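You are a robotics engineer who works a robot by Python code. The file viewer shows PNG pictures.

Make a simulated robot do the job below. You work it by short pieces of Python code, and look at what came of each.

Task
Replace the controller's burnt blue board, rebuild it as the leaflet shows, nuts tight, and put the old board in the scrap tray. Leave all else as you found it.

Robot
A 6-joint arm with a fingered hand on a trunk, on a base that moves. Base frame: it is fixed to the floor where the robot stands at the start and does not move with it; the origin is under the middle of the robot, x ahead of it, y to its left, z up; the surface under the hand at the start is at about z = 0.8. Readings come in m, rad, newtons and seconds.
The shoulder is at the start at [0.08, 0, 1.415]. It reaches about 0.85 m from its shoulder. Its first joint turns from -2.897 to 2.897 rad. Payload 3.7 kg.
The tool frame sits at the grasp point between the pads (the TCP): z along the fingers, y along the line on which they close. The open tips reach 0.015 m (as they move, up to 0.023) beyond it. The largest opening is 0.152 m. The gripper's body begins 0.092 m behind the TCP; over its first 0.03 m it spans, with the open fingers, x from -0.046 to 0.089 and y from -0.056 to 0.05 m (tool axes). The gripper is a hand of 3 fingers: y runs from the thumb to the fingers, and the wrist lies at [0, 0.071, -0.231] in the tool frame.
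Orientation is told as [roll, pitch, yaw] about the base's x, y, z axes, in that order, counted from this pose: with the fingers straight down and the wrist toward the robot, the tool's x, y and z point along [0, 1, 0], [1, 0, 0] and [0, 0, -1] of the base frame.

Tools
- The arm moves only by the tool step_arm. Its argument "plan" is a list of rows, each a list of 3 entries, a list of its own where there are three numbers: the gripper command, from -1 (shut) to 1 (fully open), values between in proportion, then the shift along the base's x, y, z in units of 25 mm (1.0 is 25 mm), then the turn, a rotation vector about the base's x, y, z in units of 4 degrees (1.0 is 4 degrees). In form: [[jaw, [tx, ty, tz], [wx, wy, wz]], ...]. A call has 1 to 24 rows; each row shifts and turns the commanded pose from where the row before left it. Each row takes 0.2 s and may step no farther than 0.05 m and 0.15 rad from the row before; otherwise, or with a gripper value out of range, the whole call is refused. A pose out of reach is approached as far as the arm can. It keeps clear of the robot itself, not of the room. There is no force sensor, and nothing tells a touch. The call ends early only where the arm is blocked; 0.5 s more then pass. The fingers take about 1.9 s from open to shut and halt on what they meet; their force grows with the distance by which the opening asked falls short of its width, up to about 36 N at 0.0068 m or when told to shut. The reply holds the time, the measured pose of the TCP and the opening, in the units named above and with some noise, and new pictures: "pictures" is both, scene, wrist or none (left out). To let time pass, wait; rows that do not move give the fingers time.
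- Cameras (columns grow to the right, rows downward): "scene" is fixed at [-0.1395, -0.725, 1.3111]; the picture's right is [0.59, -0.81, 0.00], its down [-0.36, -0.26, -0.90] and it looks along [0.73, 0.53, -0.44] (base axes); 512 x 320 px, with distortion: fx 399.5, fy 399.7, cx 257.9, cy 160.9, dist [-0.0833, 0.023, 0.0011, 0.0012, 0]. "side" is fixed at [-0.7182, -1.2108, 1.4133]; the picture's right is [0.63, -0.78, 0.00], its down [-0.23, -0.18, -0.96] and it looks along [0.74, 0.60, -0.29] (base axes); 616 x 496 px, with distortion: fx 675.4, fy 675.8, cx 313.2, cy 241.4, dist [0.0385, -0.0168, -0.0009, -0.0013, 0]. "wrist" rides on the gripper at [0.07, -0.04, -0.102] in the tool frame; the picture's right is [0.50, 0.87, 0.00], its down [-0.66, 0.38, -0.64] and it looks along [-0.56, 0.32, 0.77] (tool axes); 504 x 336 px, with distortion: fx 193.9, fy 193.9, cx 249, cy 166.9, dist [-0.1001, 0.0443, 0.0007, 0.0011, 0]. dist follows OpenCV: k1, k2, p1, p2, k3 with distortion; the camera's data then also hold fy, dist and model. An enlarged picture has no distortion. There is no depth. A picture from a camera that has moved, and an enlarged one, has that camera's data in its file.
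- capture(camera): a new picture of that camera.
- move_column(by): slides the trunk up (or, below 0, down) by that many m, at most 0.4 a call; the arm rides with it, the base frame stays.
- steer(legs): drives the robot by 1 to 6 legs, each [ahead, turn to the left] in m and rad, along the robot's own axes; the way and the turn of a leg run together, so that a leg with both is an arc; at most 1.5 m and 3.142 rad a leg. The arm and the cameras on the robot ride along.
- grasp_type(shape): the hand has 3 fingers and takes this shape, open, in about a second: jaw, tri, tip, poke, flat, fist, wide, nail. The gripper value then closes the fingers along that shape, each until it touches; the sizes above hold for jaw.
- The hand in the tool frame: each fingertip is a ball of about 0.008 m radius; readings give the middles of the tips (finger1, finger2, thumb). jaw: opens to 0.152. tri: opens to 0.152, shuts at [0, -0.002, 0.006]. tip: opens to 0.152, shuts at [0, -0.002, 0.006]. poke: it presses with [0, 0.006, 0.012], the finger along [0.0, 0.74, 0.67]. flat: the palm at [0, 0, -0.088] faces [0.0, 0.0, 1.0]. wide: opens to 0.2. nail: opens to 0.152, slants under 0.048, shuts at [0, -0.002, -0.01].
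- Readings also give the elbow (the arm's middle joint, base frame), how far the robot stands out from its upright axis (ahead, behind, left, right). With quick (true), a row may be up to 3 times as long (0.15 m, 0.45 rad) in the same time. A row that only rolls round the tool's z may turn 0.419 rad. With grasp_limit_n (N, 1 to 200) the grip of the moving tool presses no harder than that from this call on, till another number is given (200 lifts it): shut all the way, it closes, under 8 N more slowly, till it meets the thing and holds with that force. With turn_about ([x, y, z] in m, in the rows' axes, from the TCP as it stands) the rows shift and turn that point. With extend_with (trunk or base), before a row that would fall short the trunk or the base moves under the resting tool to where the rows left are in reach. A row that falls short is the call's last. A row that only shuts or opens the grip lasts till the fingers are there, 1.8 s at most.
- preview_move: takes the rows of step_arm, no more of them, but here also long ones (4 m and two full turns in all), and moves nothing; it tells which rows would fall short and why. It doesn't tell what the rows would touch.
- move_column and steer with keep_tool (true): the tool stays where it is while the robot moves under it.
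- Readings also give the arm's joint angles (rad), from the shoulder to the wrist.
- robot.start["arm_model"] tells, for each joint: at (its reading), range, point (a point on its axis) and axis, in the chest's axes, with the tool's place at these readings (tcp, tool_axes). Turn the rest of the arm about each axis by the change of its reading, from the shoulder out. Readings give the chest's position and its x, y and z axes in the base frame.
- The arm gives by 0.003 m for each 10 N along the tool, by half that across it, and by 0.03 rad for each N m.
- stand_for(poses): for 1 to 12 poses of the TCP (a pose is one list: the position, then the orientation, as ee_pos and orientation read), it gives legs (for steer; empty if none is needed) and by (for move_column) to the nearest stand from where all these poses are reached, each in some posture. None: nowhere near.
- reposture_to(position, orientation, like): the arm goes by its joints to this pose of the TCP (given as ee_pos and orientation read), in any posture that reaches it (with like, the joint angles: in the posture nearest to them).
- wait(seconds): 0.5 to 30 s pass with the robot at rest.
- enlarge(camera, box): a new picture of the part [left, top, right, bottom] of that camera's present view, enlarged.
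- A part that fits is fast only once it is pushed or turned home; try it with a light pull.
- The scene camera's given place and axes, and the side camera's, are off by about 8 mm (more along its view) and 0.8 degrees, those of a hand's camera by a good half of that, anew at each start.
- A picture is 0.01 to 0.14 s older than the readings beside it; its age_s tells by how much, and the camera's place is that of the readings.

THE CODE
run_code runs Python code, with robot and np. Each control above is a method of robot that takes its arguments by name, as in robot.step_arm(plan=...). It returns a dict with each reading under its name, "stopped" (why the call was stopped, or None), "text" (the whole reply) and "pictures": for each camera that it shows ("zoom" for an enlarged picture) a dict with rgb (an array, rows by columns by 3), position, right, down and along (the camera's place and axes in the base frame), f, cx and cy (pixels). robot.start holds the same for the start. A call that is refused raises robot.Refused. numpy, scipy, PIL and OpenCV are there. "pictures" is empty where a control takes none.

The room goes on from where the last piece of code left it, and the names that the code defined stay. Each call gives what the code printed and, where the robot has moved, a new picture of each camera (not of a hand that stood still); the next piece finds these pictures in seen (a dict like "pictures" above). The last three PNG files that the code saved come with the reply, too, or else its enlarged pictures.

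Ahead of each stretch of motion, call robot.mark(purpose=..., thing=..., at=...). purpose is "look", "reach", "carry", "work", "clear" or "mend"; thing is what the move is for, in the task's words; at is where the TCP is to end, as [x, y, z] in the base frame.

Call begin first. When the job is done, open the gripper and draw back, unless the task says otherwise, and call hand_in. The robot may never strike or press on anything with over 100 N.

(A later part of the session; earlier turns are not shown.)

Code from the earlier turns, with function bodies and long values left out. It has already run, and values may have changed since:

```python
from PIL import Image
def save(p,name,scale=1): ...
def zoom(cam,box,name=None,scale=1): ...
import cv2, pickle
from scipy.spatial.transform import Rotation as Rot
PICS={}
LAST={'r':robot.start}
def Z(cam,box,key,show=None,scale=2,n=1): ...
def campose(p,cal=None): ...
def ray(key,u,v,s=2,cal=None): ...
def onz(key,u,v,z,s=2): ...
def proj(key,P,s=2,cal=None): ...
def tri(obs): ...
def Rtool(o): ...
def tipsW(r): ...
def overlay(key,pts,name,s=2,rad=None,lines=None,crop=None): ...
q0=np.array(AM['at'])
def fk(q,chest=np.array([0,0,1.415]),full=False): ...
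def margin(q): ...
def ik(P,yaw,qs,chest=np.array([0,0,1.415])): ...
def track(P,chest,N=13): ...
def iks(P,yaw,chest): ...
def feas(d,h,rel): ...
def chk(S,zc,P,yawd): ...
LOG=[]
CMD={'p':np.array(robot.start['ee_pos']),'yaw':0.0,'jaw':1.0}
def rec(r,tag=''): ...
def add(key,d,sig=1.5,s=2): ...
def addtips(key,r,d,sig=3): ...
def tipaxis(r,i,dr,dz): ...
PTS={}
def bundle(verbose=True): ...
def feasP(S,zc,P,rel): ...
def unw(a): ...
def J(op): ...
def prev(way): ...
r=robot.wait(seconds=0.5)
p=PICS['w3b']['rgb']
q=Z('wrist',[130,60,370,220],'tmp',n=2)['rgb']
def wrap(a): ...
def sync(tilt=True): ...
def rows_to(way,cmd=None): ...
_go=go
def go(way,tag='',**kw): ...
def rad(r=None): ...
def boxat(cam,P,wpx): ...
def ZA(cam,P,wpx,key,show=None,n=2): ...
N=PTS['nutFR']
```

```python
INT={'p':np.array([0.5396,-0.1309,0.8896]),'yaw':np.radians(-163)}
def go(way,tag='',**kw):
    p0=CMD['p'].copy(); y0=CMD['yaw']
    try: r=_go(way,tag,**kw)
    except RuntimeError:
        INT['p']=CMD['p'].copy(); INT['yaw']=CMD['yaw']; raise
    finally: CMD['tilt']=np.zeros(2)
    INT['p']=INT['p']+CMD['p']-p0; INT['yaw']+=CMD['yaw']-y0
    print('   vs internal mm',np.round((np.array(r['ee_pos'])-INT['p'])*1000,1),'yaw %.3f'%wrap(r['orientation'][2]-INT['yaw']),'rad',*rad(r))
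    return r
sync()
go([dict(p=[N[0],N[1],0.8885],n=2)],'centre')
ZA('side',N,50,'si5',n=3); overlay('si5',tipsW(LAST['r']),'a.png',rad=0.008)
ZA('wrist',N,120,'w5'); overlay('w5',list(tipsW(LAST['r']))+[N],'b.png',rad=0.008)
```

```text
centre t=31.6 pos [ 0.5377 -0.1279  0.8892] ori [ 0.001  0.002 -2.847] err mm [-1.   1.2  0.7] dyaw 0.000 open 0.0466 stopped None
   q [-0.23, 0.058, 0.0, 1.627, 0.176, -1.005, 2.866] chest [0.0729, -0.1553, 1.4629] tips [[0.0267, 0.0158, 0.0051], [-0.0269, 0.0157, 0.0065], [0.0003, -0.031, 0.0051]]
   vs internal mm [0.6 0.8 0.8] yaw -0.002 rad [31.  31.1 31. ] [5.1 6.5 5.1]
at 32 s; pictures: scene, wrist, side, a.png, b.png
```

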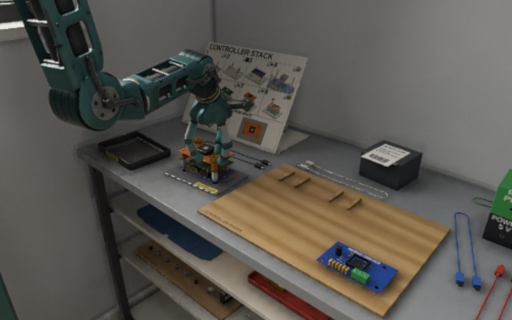

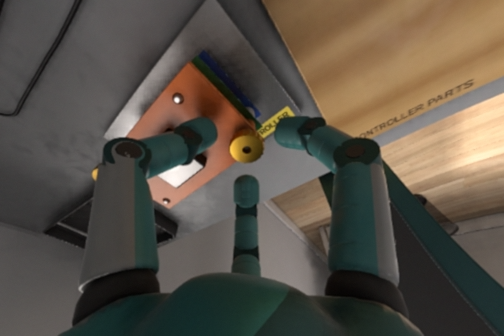

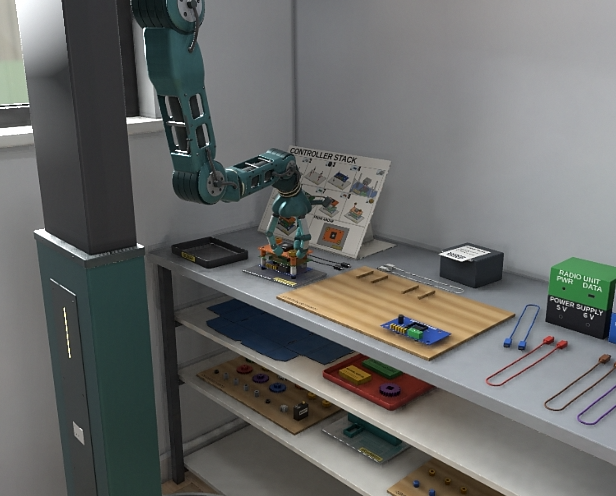

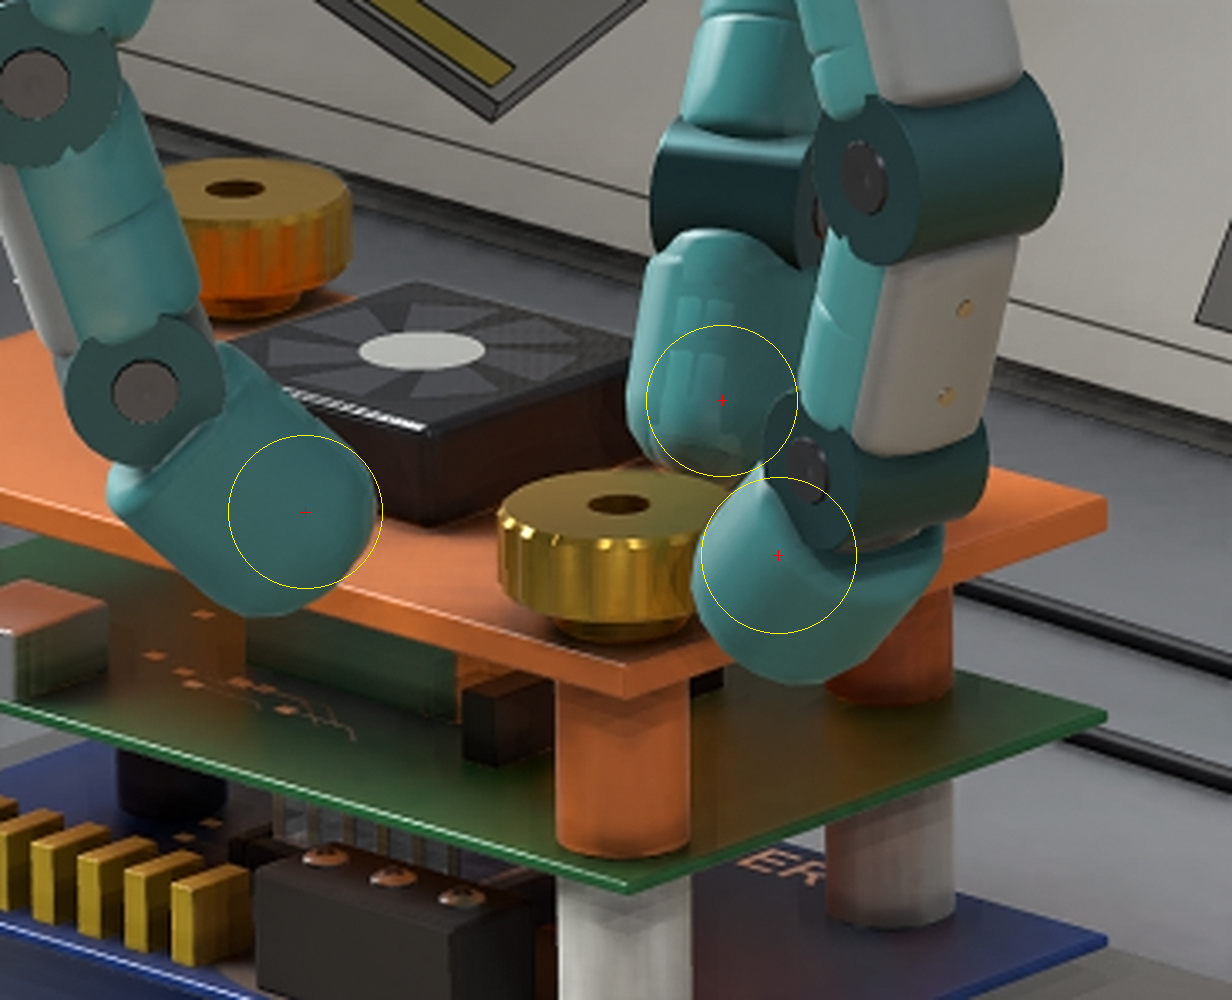

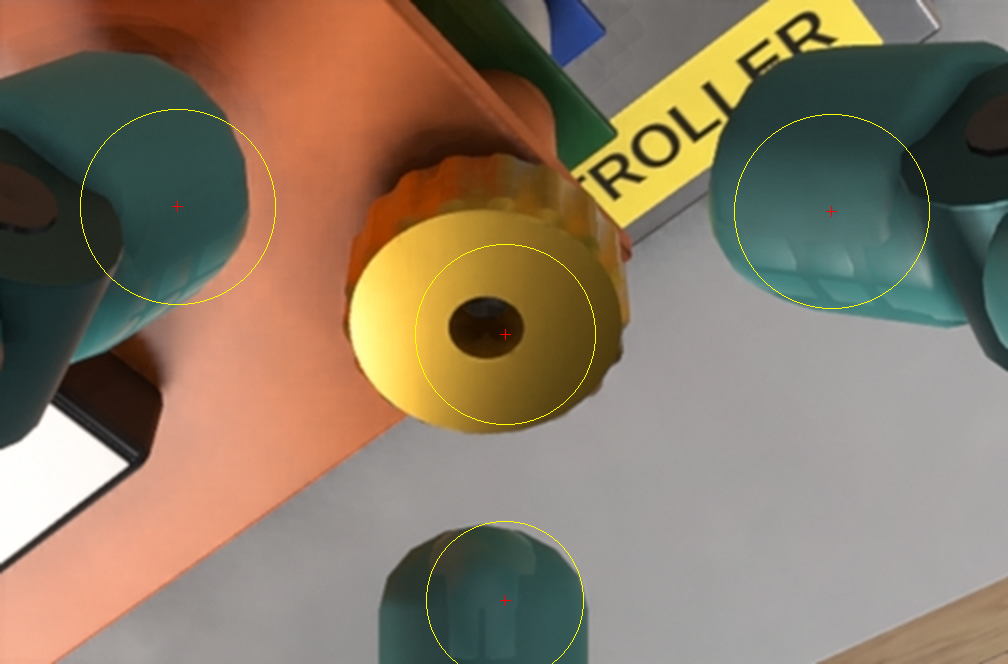

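```python
def camR(p):
    R=np.stack([p['right'],p['down'],p['along']],1); U,_,Vt=np.linalg.svd(R); return U@Vt
def rel(p,r):
    Rt=Rtool(r['orientation']); return Rt.T@(np.array(p['position'])-r['ee_pos']), Rt.T@camR(p)
c0,Rc0=rel(PICS['w_t0'],robot.start); print(c0,Rc0)
L=dict((t,r) for t,r in LOG)
for k,t in [('w1','hover'),('w2','col'),('w3','above nutFR'),('w3b','settled'),('w3c','settled'),('w4','around nutFR'),('w5','centre')]:
    c,Rc=rel(PICS[k],L[t]); print(k,np.round((c-c0)*1000,2),np.round(Rot.from_matrix(Rc@Rc0.T).as_rotvec()*1000,1),PICS[k]['f'],PICS[k]['cx'],PICS[k]['cy'],PICS[k]['age_s'])
c,Rc=rel(seen['wrist'],L['centre']); print('seen',np.round((c-c0)*1000,2))
ZA('wrist',N,120,'w5b'); overlay('w5b',list(tipsW(LAST['r']))+[N],'b.png',rad=0.008)
c,Rc=rel(PICS['w5b'],L['centre']); print('now',np.round((c-c0)*1000,2),PICS['w5b']['cx'],PICS['w5b']['cy'])
```

```text
[ 0.0697 -0.0405 -0.1035] [[ 0.4991 -0.6644 -0.5563]
 [ 0.8666  0.3823  0.3208]
 [-0.0005 -0.6422  0.7665]]
w1 [-1.4   1.98  1.9 ] [-1.6 -2.9 -1.2] 469.3 340.0 428.9 0.019
w2 [-1.37  0.    1.76] [-2.4 -3.5 -2.7] 469.3 340.0 428.9 0.023
w3 [0.25 1.57 2.29] [-1.2 -3.  -0.5] 378.3 250.7 325.6 0.04
w3b [0.42 1.52 2.63] [-1.3 -4.8  0.1] 382.6 250.5 222.8 0.019
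w3c [0.42 1.52 2.63] [-1.3 -4.8  0.1] 1135.6 252.1 278.0 0.019
w4 [-1.65  2.11  1.18] [ 0.9 -1.6 -0.3] 791.2 264.8 219.8 0.031
w5 [-1.68 -0.4   2.26] [-0.2 -1.6 -1.3] 790.5 252.2 232.2 0.018
seen [-1.68 -0.4   2.26]
now [-1.68 -0.4   2.26] 252.2 232.2
at 32 s; pictures: b.png
```

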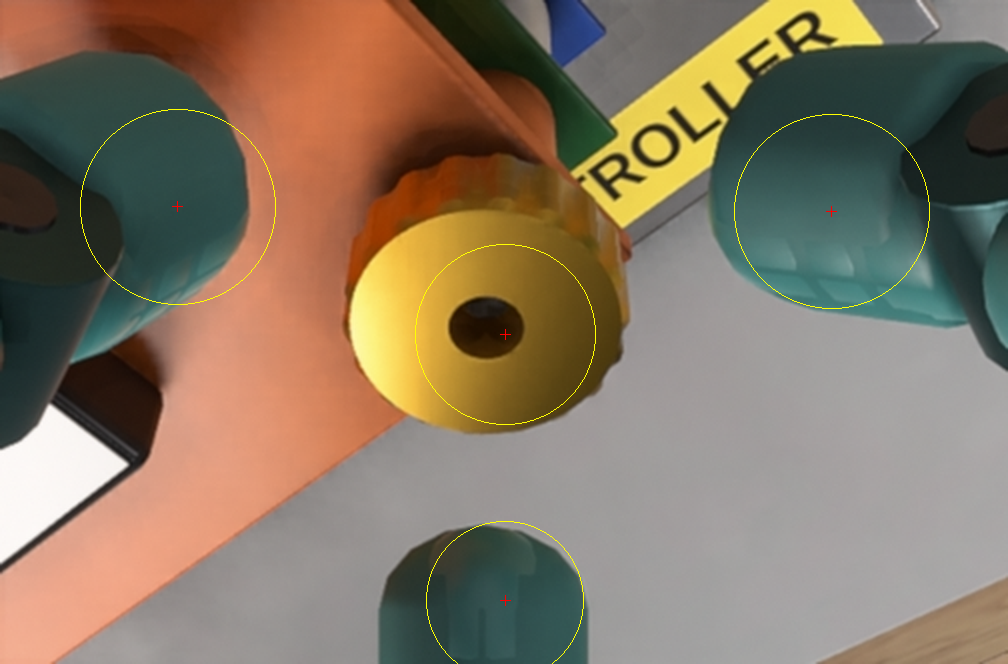

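```python
# average the two noisy sources of the wrist camera's pose
MC=np.array([0.0693,-0.040,-0.102]); c40,s40=np.cos(np.radians(40)),np.sin(np.radians(40)); hz=np.array([-np.cos(np.pi/6),0.5,0])
MR=np.stack([np.array([0.5,np.cos(np.pi/6),0]),hz*c40+np.array([0,0,-s40]),hz*s40+np.array([0,0,c40])],1)
def fuse(p,r):
    if p['cam']!='wrist' or p.get('fused'): return
    Rt=Rtool(r['orientation']); o2=np.array(r['ee_pos'])+Rt@MC; R2=Rt@MR; R1=camR(p)
    R=Rot.from_rotvec(0.5*Rot.from_matrix(R2@R1.T).as_rotvec()).as_matrix()@R1
    p['position']=(np.array(p['position'])+o2)/2; p['right'],p['down'],p['along']=R.T; p['fused']=True
for k,t in [('w1','hover'),('w2','col'),('w3','above nutFR'),('w3b','settled'),('w3c','settled'),('w4','around nutFR'),('w5','centre')]: fuse(PICS[k],L[t])
for k in('w_new','w_t0'): fuse(PICS[k],robot.start)
_Z=Z
def Z(cam,box,key,show=None,scale=2,n=1):
    p=_Z(cam,box,key,show,scale,n); fuse(p,LAST['r']); p['r']=LAST['r']; return p
CMD['p']=np.array([0.5382,-0.1283,0.8887])
robot.mark(purpose='reach',thing='the front nut',at=[N[0],N[1],0.887])
go([dict(p=[N[0],N[1],0.887],jaw=J(0.040),n=1),dict(jaw=-1,n=1)],'grip nutFR',grasp_limit_n=18)
ZA('side',N,50,'si6',n=3); overlay('si6',tipsW(LAST['r']),'a.png',rad=0.008)
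ZA('wrist',N,120,'w6'); overlay('w6',list(tipsW(LAST['r']))+[N],'b.png',rad=0.008)
```

```text
grip nutFR t=33.3 pos [ 0.5371 -0.1293  0.8867] ori [ 0.001  0.002 -2.847] err mm [-1.6 -0.2 -0.3] dyaw 0.000 open 0.0213 stopped None
   q [-0.227, 0.059, 0.0, 1.616, 0.18, -0.997, 2.861] chest [0.0732, -0.1552, 1.4629] tips [[0.0152, 0.0095, 0.0056], [-0.0154, 0.0076, 0.0049], [-0.0002, -0.018, 0.0064]]
   vs internal mm [-0.5  0.1  0. ] yaw -0.002 rad [17.9 17.2 18. ] [5.6 4.9 6.4]
at 33 s; pictures: scene, wrist, side, a.png, b.png
```

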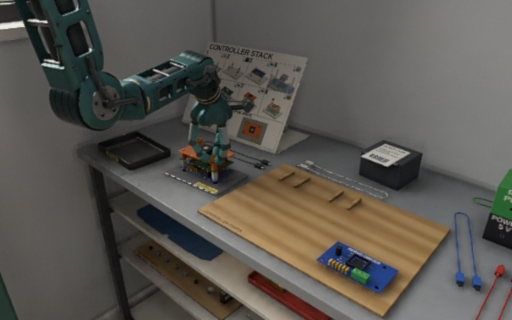

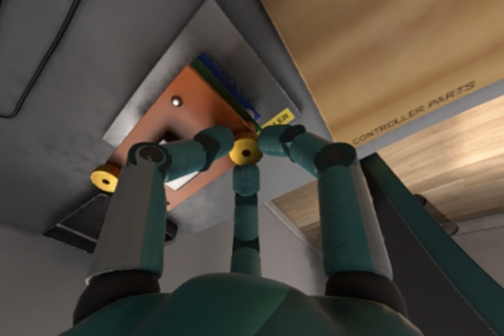

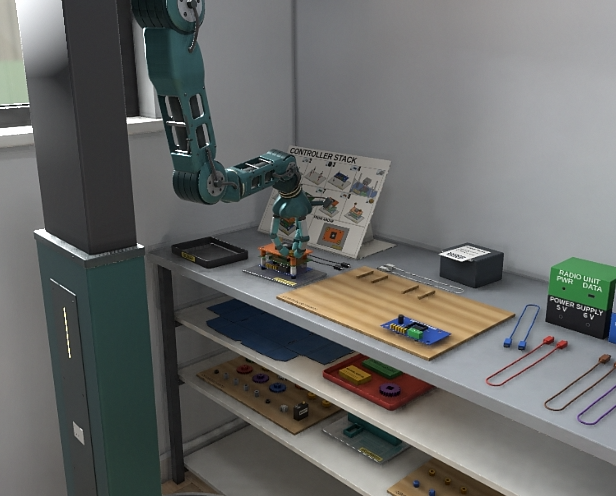

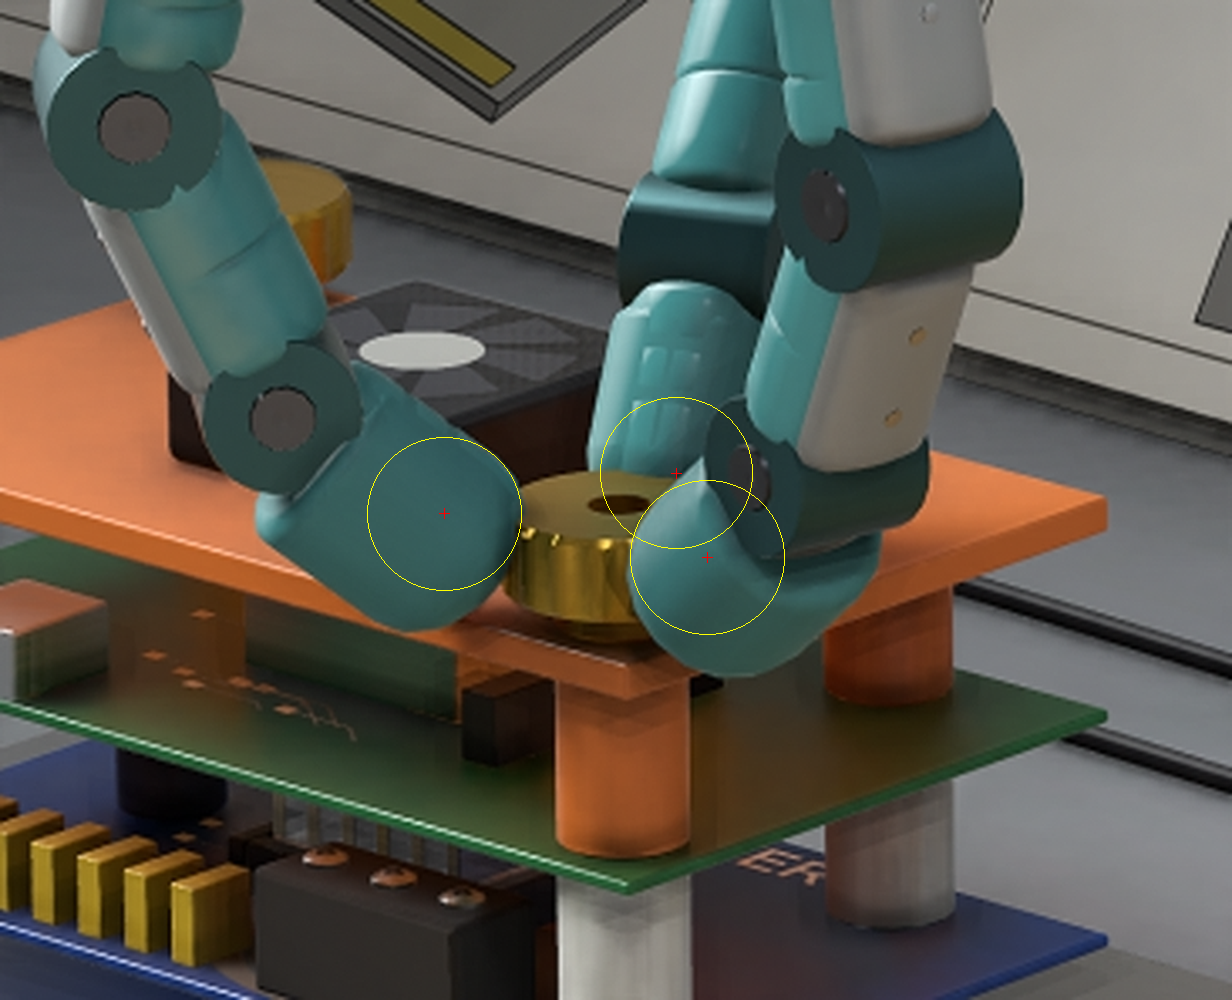

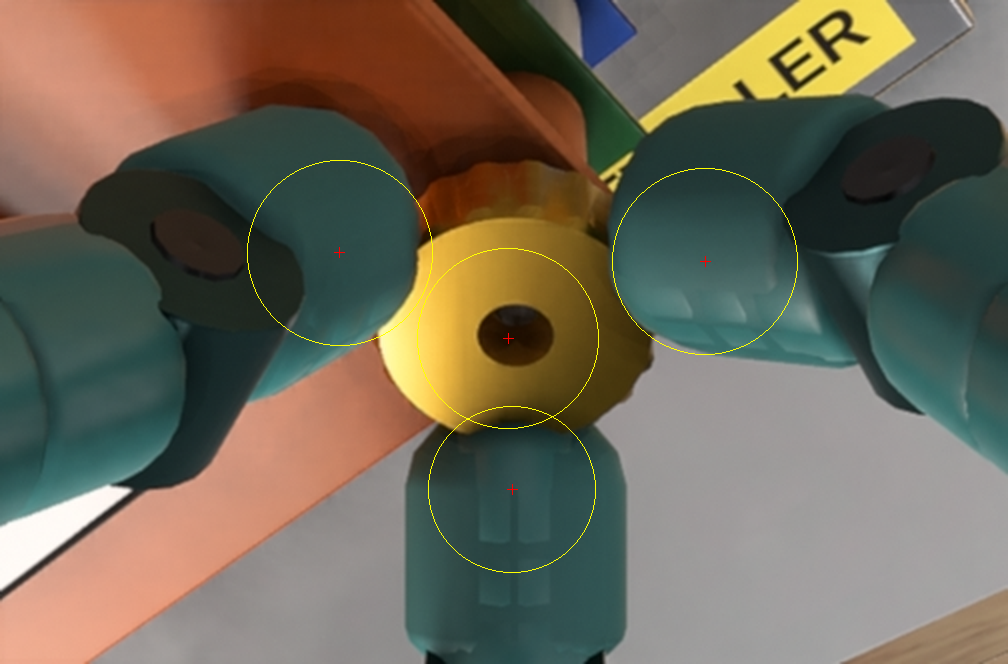

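```python
def pair(keys,name,crop=None,s=1.0):
    ims=[]
    for k in keys:
        a=PICS[k]['rgb'].astype(np.uint8); im=Image.fromarray(a)
        if crop: im=im.crop([int(c/2) for c in crop])
        ims.append(im.resize((int(im.width*s),int(im.height*s)),Image.LANCZOS))
    W=sum(i.width for i in ims);H=max(i.height for i in ims); o=Image.new('RGB',(W,H)); x=0
    for i in ims: o.paste(i,(x,0)); x+=i.width
    o.save(name)
robot.mark(purpose='work',thing='unscrew the front nut',at=[N[0],N[1],0.8875])
go([dict(dyaw=np.radians(37),dp=[0,0,0.0003],w=0.12,ease=True)],'turn 37')
ZA('side',N,50,'si7',n=3); ZA('wrist',N,120,'w7')
pair(['si6','si7'],'a.png'); pair(['w6','w7'],'b.png',crop=[300,100,740,520],s=2.4)
```

```text
turn 37 t=35.6 pos [ 0.5369 -0.1296  0.8871] ori [ 0.001  0.    -2.202] err mm [-1.8 -0.5 -0.2] dyaw -0.001 open 0.021 stopped None
   q [-0.117, 0.134, 0.0, 1.522, 0.595, -1.279, 2.086] chest [0.0733, -0.1554, 1.4629] tips [[0.0152, 0.0095, 0.0056], [-0.0154, 0.008, 0.0059], [-0.0002, -0.018, 0.0064]]
   vs internal mm [-0.7 -0.2  0.1] yaw -0.003 rad [17.9 17.4 18. ] [5.6 5.9 6.4]
at 36 s; pictures: scene, wrist, side, a.png, b.png
```

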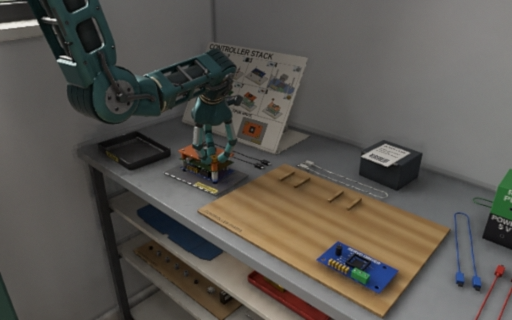

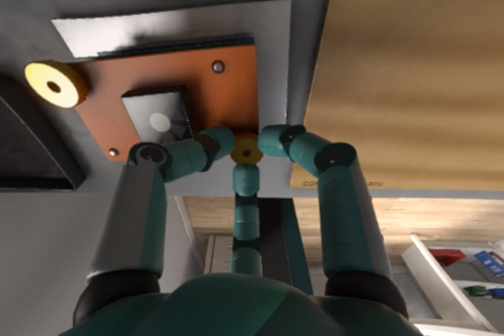

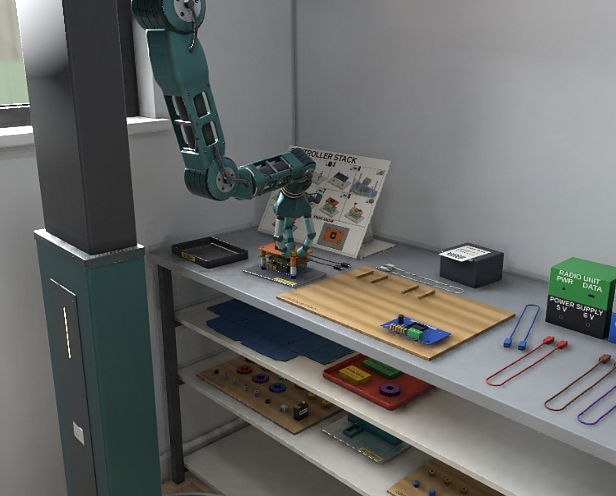

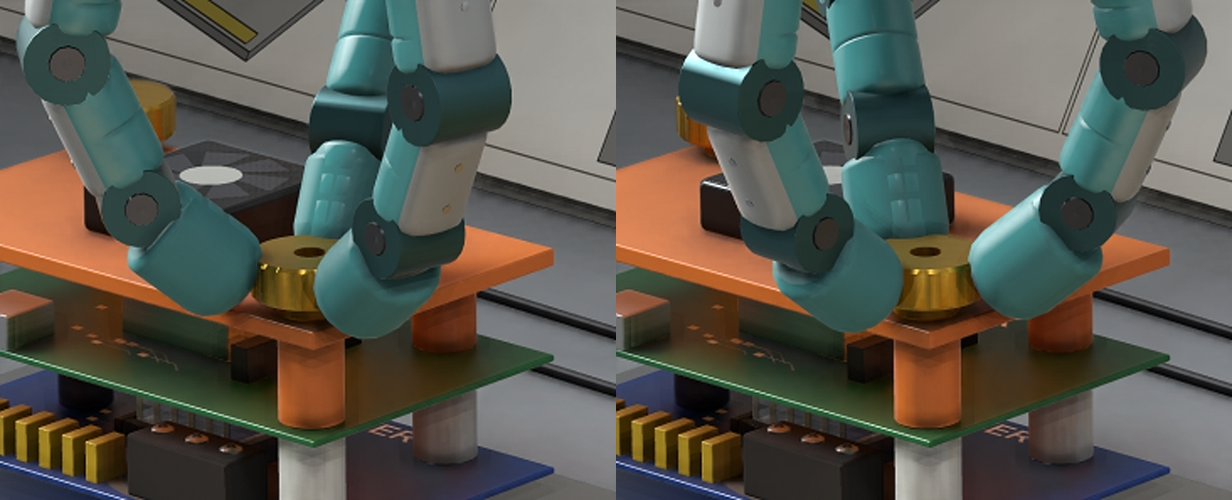

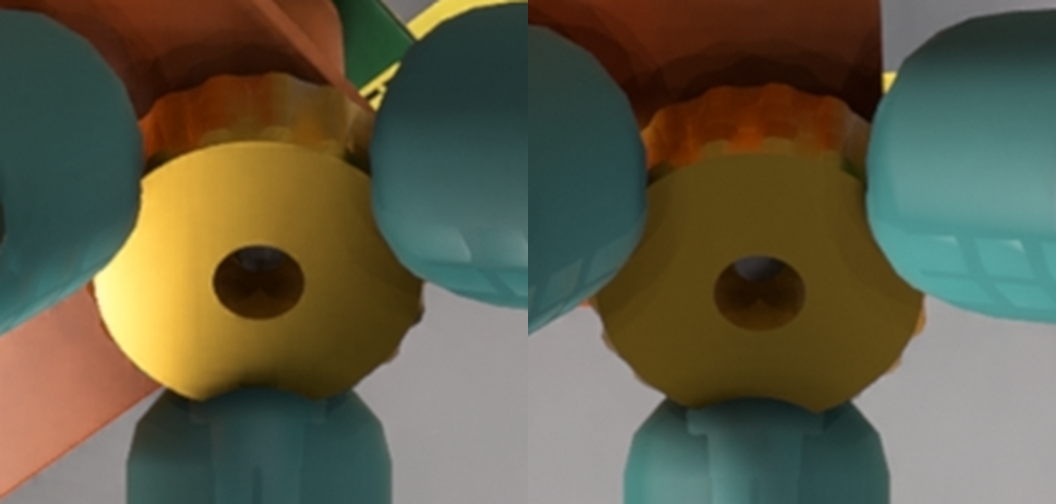

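```python
def holec(key,P,win=3.6):
    # centroid of the nut's dark bore round the projection of P
    p=PICS[key]; g=p['rgb'].astype(np.float32); g=g[...,0]*0.5+g[...,1]*0.5
    o,R=campose(p); sc=p['f']/((np.array(P)-o)@R[:,2])/1000
    u,v=proj(key,np.array(P),1); d=(np.array(P)-o); d/=np.linalg.norm(d); el=abs(d[2])
    for it in range(6):
        yy,xx=np.mgrid[0:g.shape[0],0:g.shape[1]]
        e=((xx-u)/(win*1.25*sc))**2+((yy-v)/(win*1.25*sc*el+2))**2
        m=e<1; ring=(e>=0.85)&(e<1.15)
        bg=np.median(g[ring]); lo=np.percentile(g[m],10); w=np.clip((bg-g)/(bg-lo)*2-0.5,0,1)*m
        u,v=(w*xx).sum()/w.sum(),(w*yy).sum()/w.sum()
    return np.array([u,v]),sc
def zfrom(key,P):
    uv,sc=holec(key,P); o,d=ray(key,*uv,1)
    t=((np.array(P)[:2]-o[:2])@d[:2])/(d[:2]@d[:2]); Q=o+t*d
    return Q[2],np.cross(np.r_[d[:2],0]/np.linalg.norm(d[:2]),np.array(P)-Q)[2]
for k in['si0','si3','si4','si5','si6','si7']: print(k,np.round(np.array(zfrom(k,N))*1000,2))
```

```text
si0 [882.     0.03]
si3 [882.04   0.08]
si4 [881.84   0.19]
si5 [881.84   0.19]
si6 [881.83   0.24]
si7 [881.95   0.14]
at 36 s; pictures: none, as the robot has not moved
```

```python
prev([dict(yaw=np.radians(-35),dp=[0,0,0.0006],w=0.14,ease=False)])
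go([dict(dyaw=np.radians(20),dp=[0.0005,0.0002,0.0008],n=3),dict(yaw=np.radians(-38),n=10)],'stroke 1')
ZA('side',N,50,'si8',n=3); ZA('wrist',N,120,'w8')
print(np.round(np.array(zfrom('si8',N))*1000,2))
pair(['si7','si8'],'a.png'); pair(['w7','w8'],'b.png',crop=[300,100,740,520],s=2.4)
```

```text
12 would fall short: row 12 (row 12: joint 5 at its end (1 is at the shoulder); short by 0.002 m and 0.122 rad; no clear posture reaches the last pose from here; it does with the base 0.45 m ahead and 0.0 to the left; it does with the tool turned by [0.052, -0.262, 0.0] rad about the base axes; with extend_with the robot looks for a place from which the rows are in reach)
fingertips at the last pose, as now bent (base frame): [[0.554, -0.121, 0.882], [0.536, -0.146, 0.882], [0.523, -0.119, 0.882]]
stroke 1 t=38.7 pos [ 0.5382 -0.1292  0.8877] ori [ 0.005  0.004 -0.719] err mm [-1.  -0.3 -0.4] dyaw -0.056 open 0.0203 stopped None
   q [-0.148, 0.456, 0.0, 1.04, 0.482, -2.018, 0.791] chest [0.0719, -0.1549, 1.4629] tips [[0.0152, 0.0095, 0.0056], [-0.0145, 0.0085, 0.0063], [0.001, -0.0171, 0.006]]
   vs internal mm [ 0.1  0.  -0.1] yaw -0.058 rad [17.9 16.8 17.1] [5.6 6.3 6. ]
[882.16   0.11]
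at 39 s; pictures: scene, wrist, side, a.png, b.png
```

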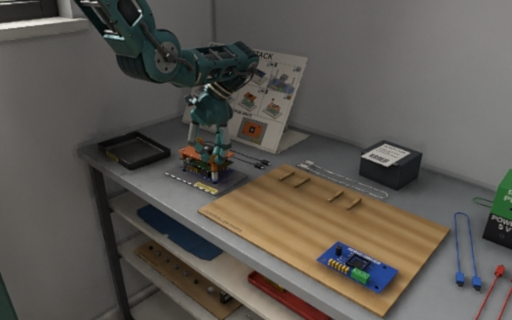

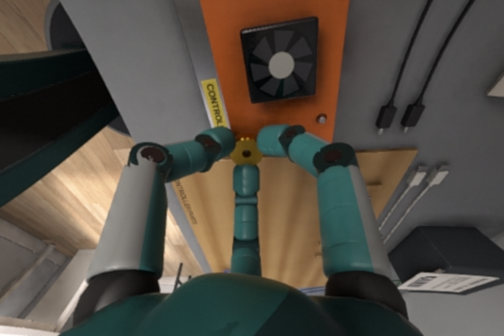

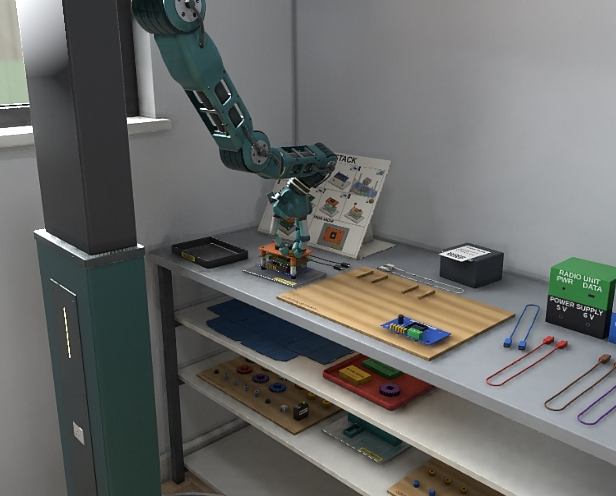

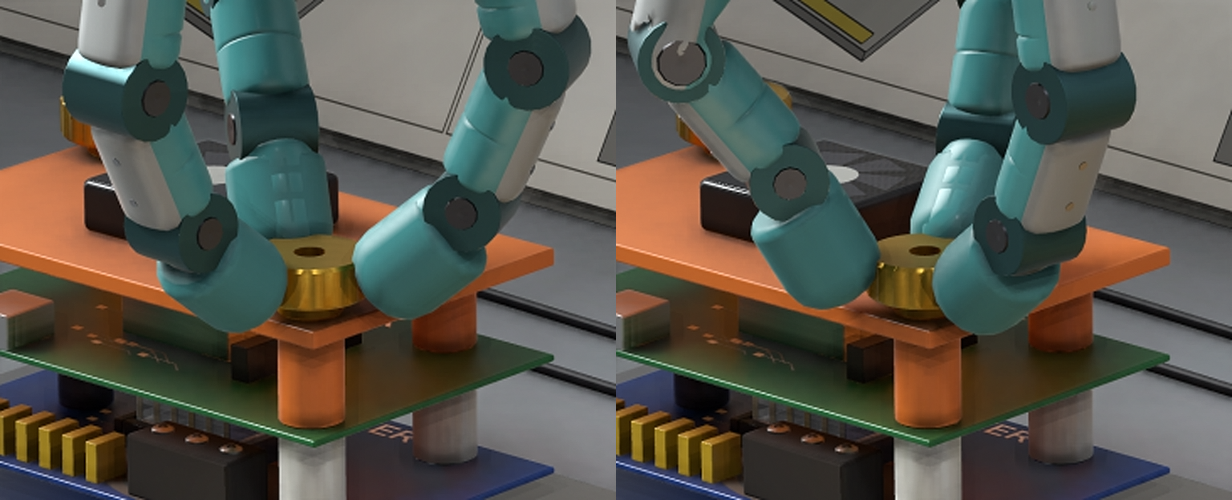

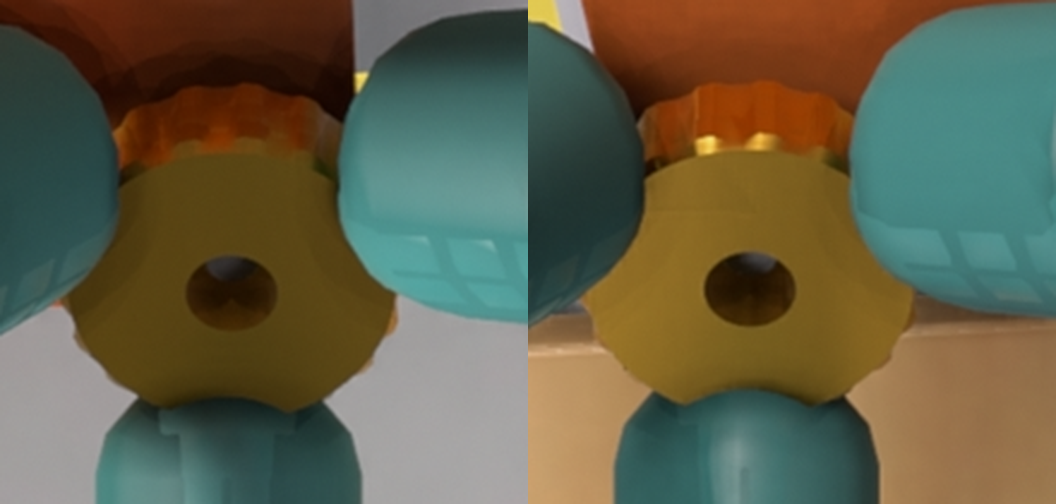

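```python
def shoulder(r=None):
    r=r or LAST['r']; return np.array(r['chest position'])[:2]+0.08*np.array(r['chest axes'][0][:2])
# closed form of the wrist pitch limit: elbow-down two-link arm
Wc=fk(q0,np.zeros(3),True)[2]; SH=Wc[1]; 
L1=np.linalg.norm(Wc[2]-SH); L2=np.linalg.norm(Wc[4]-Wc[2]); print(L1,L2,shoulder())
def span(d,h,step=5):
    q=None; last=None; mq3=9; mq5=9
    for rel in range(-170,5,step):
        P=np.array([0.08+d,0,1.415-h])
        q,e=iks(P,np.radians(rel),np.array([0,0,1.415])) if q is None else ik(P,np.radians(rel),q,np.array([0,0,1.415]))
        if e>2e-4 or margin(q)<0.01: break
        last=rel; mq3=min(mq3,q[3]); mq5=min(mq5,q[5]+2.007)
    return last,round(mq3,2),round(mq5,2)
S=shoulder(); print('d',np.linalg.norm(N[:2]-S),np.linalg.norm(PTS['nutBL'][:2]-S))
for d,hs in [(0.389,[0.576,0.59]),(0.40,[0.58,0.59]),(0.415,[0.575,0.583,0.59]),(0.43,[0.56,0.57,0.58]),(0.45,[0.535,0.545,0.555]),(0.47,[0.51,0.52,0.53,0.54])]:
    print(d,[(h,span(d,h)) for h in hs])
```

```text
0.34303941464502297 0.2640710510449792 [ 0.1508 -0.1684]
d 0.38991036827703435 0.4721189284101518
0.389 [(0.576, (-55, np.float64(1.08), np.float64(0.03))), (0.59, (-40, np.float64(0.92), np.float64(0.02)))]
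0.4 [(0.58, (-45, np.float64(0.93), np.float64(0.03))), (0.59, (-20, np.float64(0.72), np.float64(0.01)))]
0.415 [(0.575, (-25, np.float64(0.7), np.float64(0.01))), (0.583, (0, np.float64(0.54), np.float64(0.06))), (0.59, (0, np.float64(0.43), np.float64(0.11)))]
0.43 [(0.56, (-30, np.float64(0.68), np.float64(0.01))), (0.57, (0, np.float64(0.41), np.float64(0.08))), (0.58, (-25, np.float64(0.36), np.float64(0.15)))]
0.45 [(0.535, (-45, np.float64(0.75), np.float64(0.02))), (0.545, (-15, np.float64(0.33), np.float64(0.06))), (0.555, (-30, np.float64(0.33), np.float64(0.13)))]
0.47 [(0.51, (-45, np.float64(0.68), np.float64(0.01))), (0.52, (-30, np.float64(0.36), np.float64(0.06))), (0.53, (-40, np.float64(0.39), np.float64(0.13))), (0.54, (-45, np.float64(0.24), np.float64(0.2)))]
at 39 s; pictures: none, as the robot has not moved
```

```python
CMD['p']=INT['p'].copy(); CMD['yaw']=INT['yaw']
AXIS={'FR':np.array([0.5380,-0.1293])}
def back(xy,z,y1,lift=0.009,op=0.036):
    # open, rise, swing to yaw y1, sink, shut
    s=np.sign(y1-CMD['yaw'])
    return [dict(jaw=J(op),n=1),dict(p=[xy[0],xy[1],z+lift],dyaw=s*0.13,n=1),dict(yaw=y1-s*0.13,w=0.40),dict(z=z,yaw=y1,n=1),dict(jaw=-1,n=1)]
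YA,YB=np.radians(-163),np.radians(-43)
z=0.8880
go(back(AXIS['FR'],z,YA),'regrip')
ZA('side',N,50,'si9',n=3); print(np.round(np.array(zfrom('si9',N))*1000,2)); ZA('wrist',N,120,'w9')
pair(['si8','si9'],'a.png'); pair(['w8','w9'],'b.png',crop=[300,100,740,520],s=2.4)
```

```text
regrip t=42.6 pos [ 0.5386 -0.1291  0.8871] ori [ 0.003  0.    -2.901] err mm [ 0.6  0.2 -0.9] dyaw -0.056 open 0.0193 stopped None
   q [-0.241, 0.059, 0.0, 1.616, 0.129, -0.988, 2.941] chest [0.0722, -0.1554, 1.4638] tips [[0.0164, 0.0096, 0.005], [-0.0145, 0.0085, 0.0063], [0.001, -0.0171, 0.006]]
   vs internal mm [ 0.6  0.2 -0.9] yaw -0.056 rad [19.  16.8 17.1] [5.  6.3 6. ]
[882.16   0.12]
at 43 s; pictures: scene, wrist, side, a.png, b.png
```

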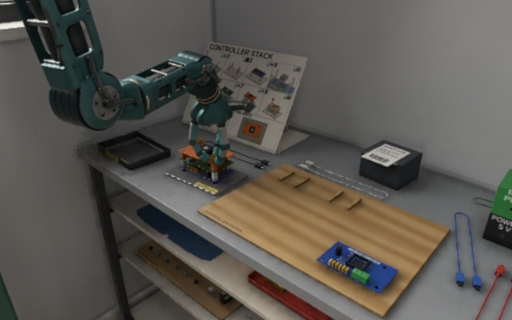

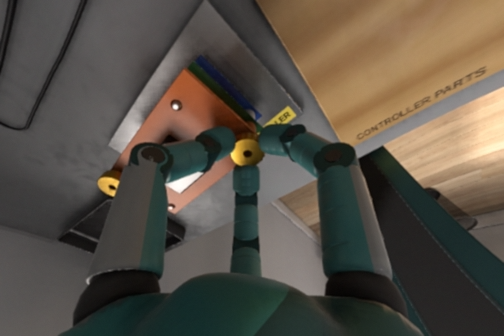

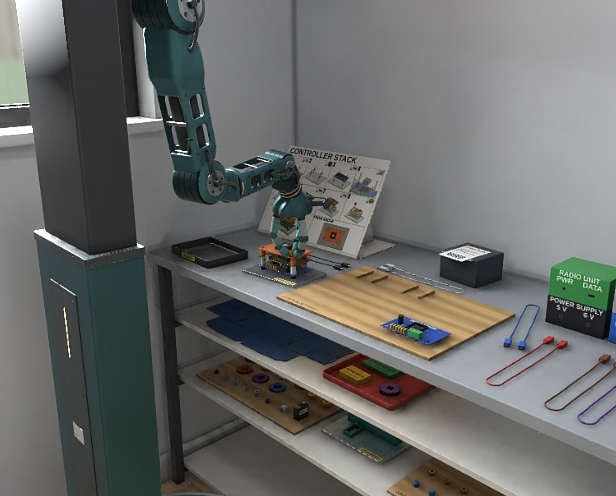

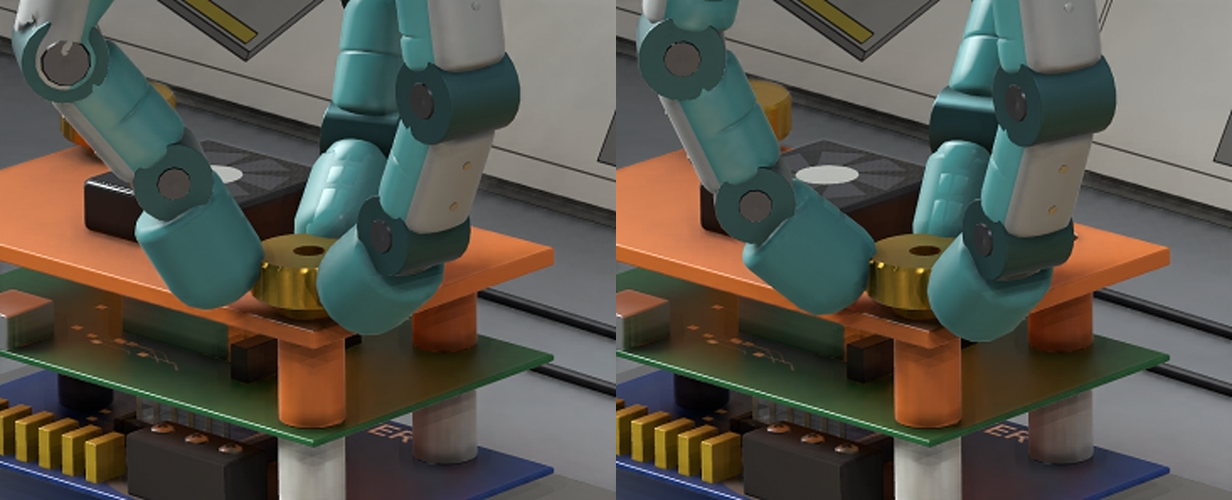

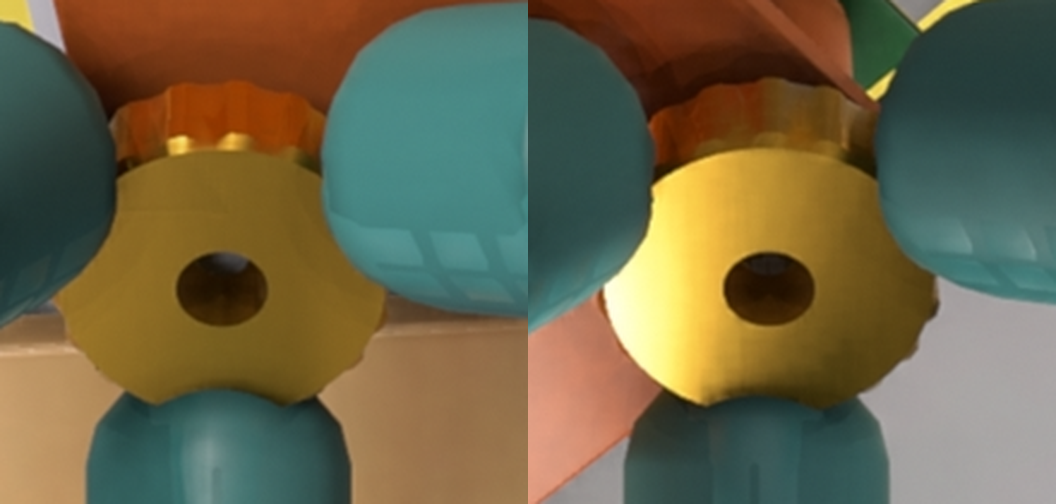

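```python
CMD['yaw']=INT['yaw']=-2.901
YA,YB=np.radians(-166),np.radians(-44)
def nutz(P,key='tmpn'):
    ZA('side',P,50,key,n=3); z,l=zfrom(key,P); return z,l
_rec=rec
QUIET={'on':False}
def rec(r,tag=''):
    if QUIET['on']:
        LAST['r']=r; LOG.append((tag,{k:v for k,v in r.items() if k!='pictures'})); print(tag,'t=%.1f'%r['clock'],r['ee_pos'],r['orientation'],'open',r['opening'],end=' '); return r
    return _rec(r,tag)
QUIET['on']=True
zn=0.88216; turned=122
for k in range(3):
    go([dict(yaw=YB,z=zn+0.0068,w=0.15,ease=False)],'stroke')
    z1,l=nutz(np.r_[N[:2],zn+0.0003],'sn%d'%k); turned+=122; print('turned',turned,'nut z %.2f rise %.2f lat %.2f'%(z1*1000,(z1-zn)*1000,l*1000))
    rise=z1-zn; zn=z1
    if not 0.0002<rise<0.0005 or k==2: break
    go(back(AXIS['FR'],zn+0.0056,YA),'regrip')
ZA('wrist',N,120,'w10'); pair(['si9','sn%d'%k],'a.png'); pair(['w8','w10'],'b.png',crop=[300,100,740,520],s=2.4)
```

```text
stroke t=46.1 [0.5391, -0.13, 0.8873] [0.004, 0.002, -0.767] open 0.0194    vs internal mm [ 1.1 -0.7 -1.7] yaw 0.001 rad [18.3 16.8 17.1] [6.  6.3 6. ]
turned 244 nut z 882.50 rise 0.34 lat 0.08
regrip t=50.1 [0.541, -0.1284, 0.8875] [0.0, 0.003, -2.896] open 0.0216    vs internal mm [ 3.   0.9 -0.6] yaw 0.001 rad [20.4 17.6 16. ] [5.1 5.6 6.4]
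stroke t=53.6 [0.5369, -0.1285, 0.8869] [0.002, 0.002, -0.77] open 0.0216    vs internal mm [-1.1  0.8 -2.4] yaw -0.002 rad [20.  17.6 16.4] [5.7 5.6 5.4]
turned 366 nut z 882.88 rise 0.38 lat -0.42
regrip t=57.7 [0.5399, -0.1292, 0.8892] [-0.002, 0.0, -2.902] open 0.0223    vs internal mm [1.9 0.1 0.7] yaw -0.005 rad [18.3 18.1 18.6] [6.1 5.8 6. ]
stroke t=61.2 [0.5384, -0.1296, 0.8893] [0.006, 0.008, -0.773] open 0.0221    vs internal mm [ 0.4 -0.3 -0.4] yaw -0.005 rad [18.3 18.1 17.6] [6.1 5.8 5.1]
turned 488 nut z 883.21 rise 0.32 lat -0.07
at 61 s; pictures: scene, wrist, side, a.png, b.png
```

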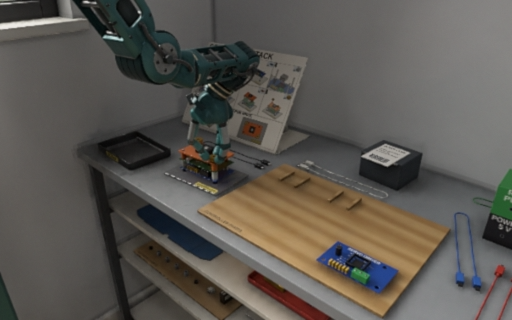

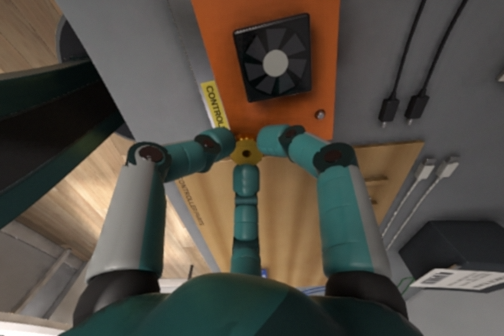

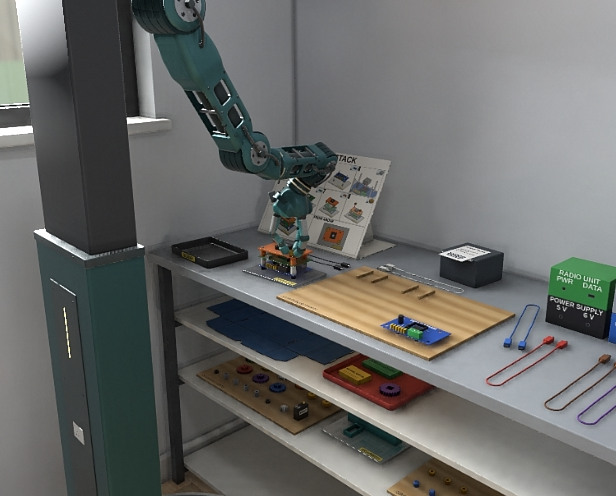

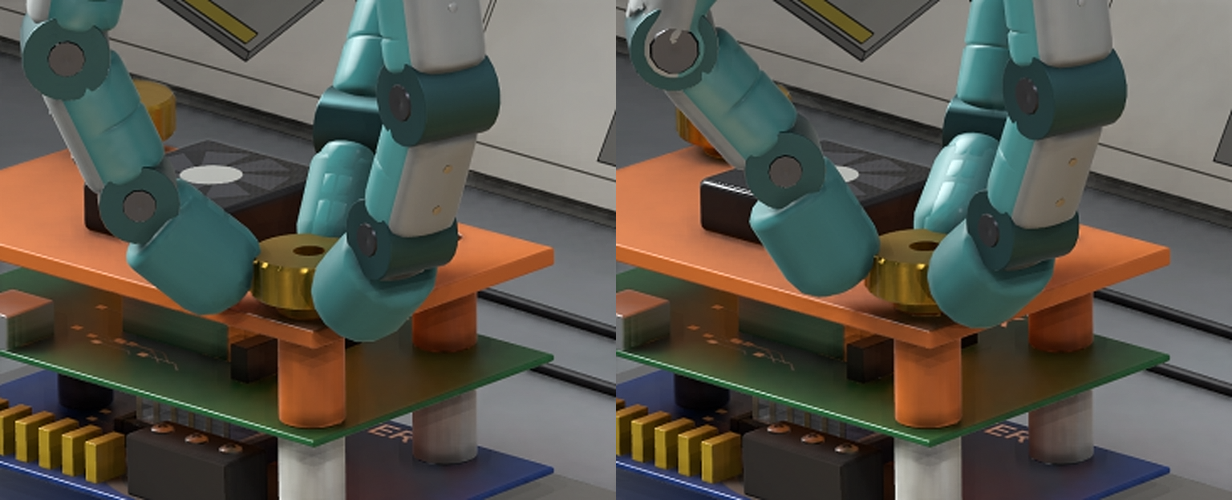

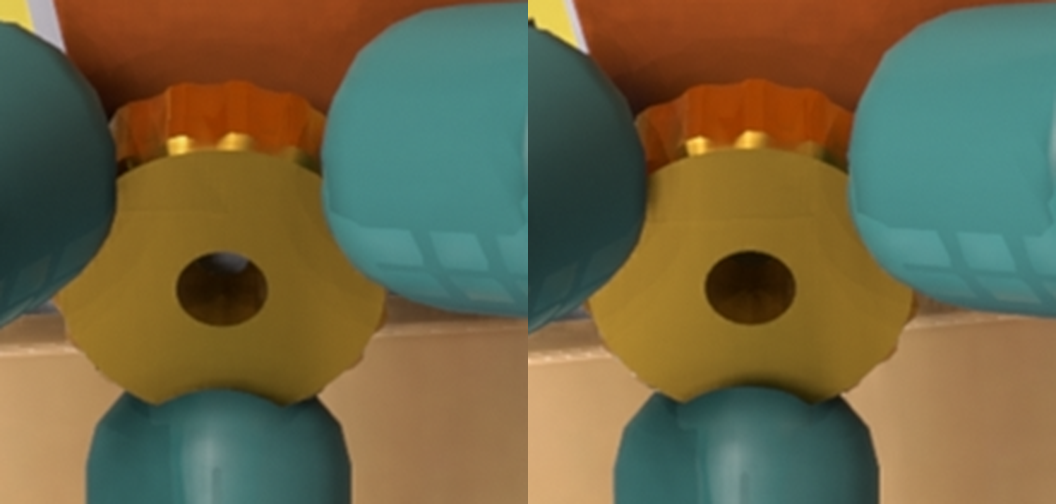

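```python
def shift(a,b,uv,h=14):
    u,v=int(uv[0]/2),int(uv[1]/2); A=cv2.cvtColor(a,cv2.COLOR_RGB2GRAY); B=cv2.cvtColor(b,cv2.COLOR_RGB2GRAY)
    m=cv2.matchTemplate(B[max(v-h-12,0):v+h+12,u-h-12:u+h+12],A[v-h:v+h,u-h:u+h],cv2.TM_CCOEFF_NORMED); j,i=np.unravel_index(m.argmax(),m.shape)
    def sub(y): return 0.5*(y[0]-y[2])/(y[0]-2*y[1]+y[2])
    try: return np.round([i-12+sub(m[j,i-1:i+2]),j-12+sub(m[j-1:j+2,i]),m.max()],2)
    except Exception: return [i-12,j-12,m.max()]
def platecheck():
    p=Z('side',[235,222,338,305],'pc',n=3)['rgb']
    print('plate shift px (0.42 mm each)',[shift(PICS['si0']['rgb'],p,uv).tolist() for uv in[(90,585),(705,780),(1094,622)]])
platecheck()
def back(xy,z,y1,lift=0.009,op=0.036,bias=(0,0)):
    s=np.sign(y1-CMD['yaw']); b=np.array(bias)
    return [dict(jaw=J(op),n=1),dict(p=[xy[0],xy[1],z+lift],dyaw=s*0.13,n=1),dict(yaw=y1-s*0.17,w=0.40),dict(p=[xy[0]+b[0],xy[1]+b[1],z+0.003],yaw=y1-s*0.04,n=1),dict(z=z,yaw=y1,n=1),dict(jaw=-1,n=1)]
def unscrew(name,P,zn,turned,nmax,YA,YB,bias=(-0.001,-0.0004)):
    xy=AXIS[name]
    for k in range(nmax):
        go(back(xy,zn+0.0058,YA,bias=bias),'regrip')
        go([dict(p=[xy[0],xy[1],zn+0.0070],yaw=YB,w=0.15)],'stroke')
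        z1,l=nutz(np.r_[P[:2],zn+0.0003],'sn'); turned+=round(np.degrees(YB-YA)); print('turned',turned,'nut z %.2f rise %.2f lat %.2f'%(z1*1000,(z1-zn)*1000,l*1000))
        rise=z1-zn; zn=z1
        if abs(rise-(YB-YA)/2/np.pi*0.001)>0.00013: break
    return zn,turned
zn,turned=unscrew('FR',N,zn,turned,3,YA,YB)
ZA('wrist',N,120,'w10'); pair(['si9','sn'],'a.png'); platecheck()
```

```text
plate shift px (0.42 mm each) [[0.05, -0.02, 1.0], [-0.24, -0.01, 0.99], [-0.08, 0.03, 1.0]]
regrip t=66.2 [0.5385, -0.1295, 0.8895] [0.003, 0.005, -2.897] open 0.0203    vs internal mm [1.5 0.2 0.5] yaw 0.000 rad [18.3 17.4 18.1] [6.1 4.6 6.7]
stroke t=69.7 [0.5398, -0.1299, 0.893] [0.006, -0.003, -0.774] open 0.0195    vs internal mm [ 1.8 -0.6  2.8] yaw -0.006 rad [13.2 14.4 11. ] [4.1 4.5 3.5]
turned 610 nut z 883.73 rise 0.52 lat -5.46
plate shift px (0.42 mm each) [[0.04, -0.02, 1.0], [-0.28, -0.01, 0.99], [-0.07, 0.04, 0.99]]
at 70 s; pictures: scene, wrist, side, a.png
```

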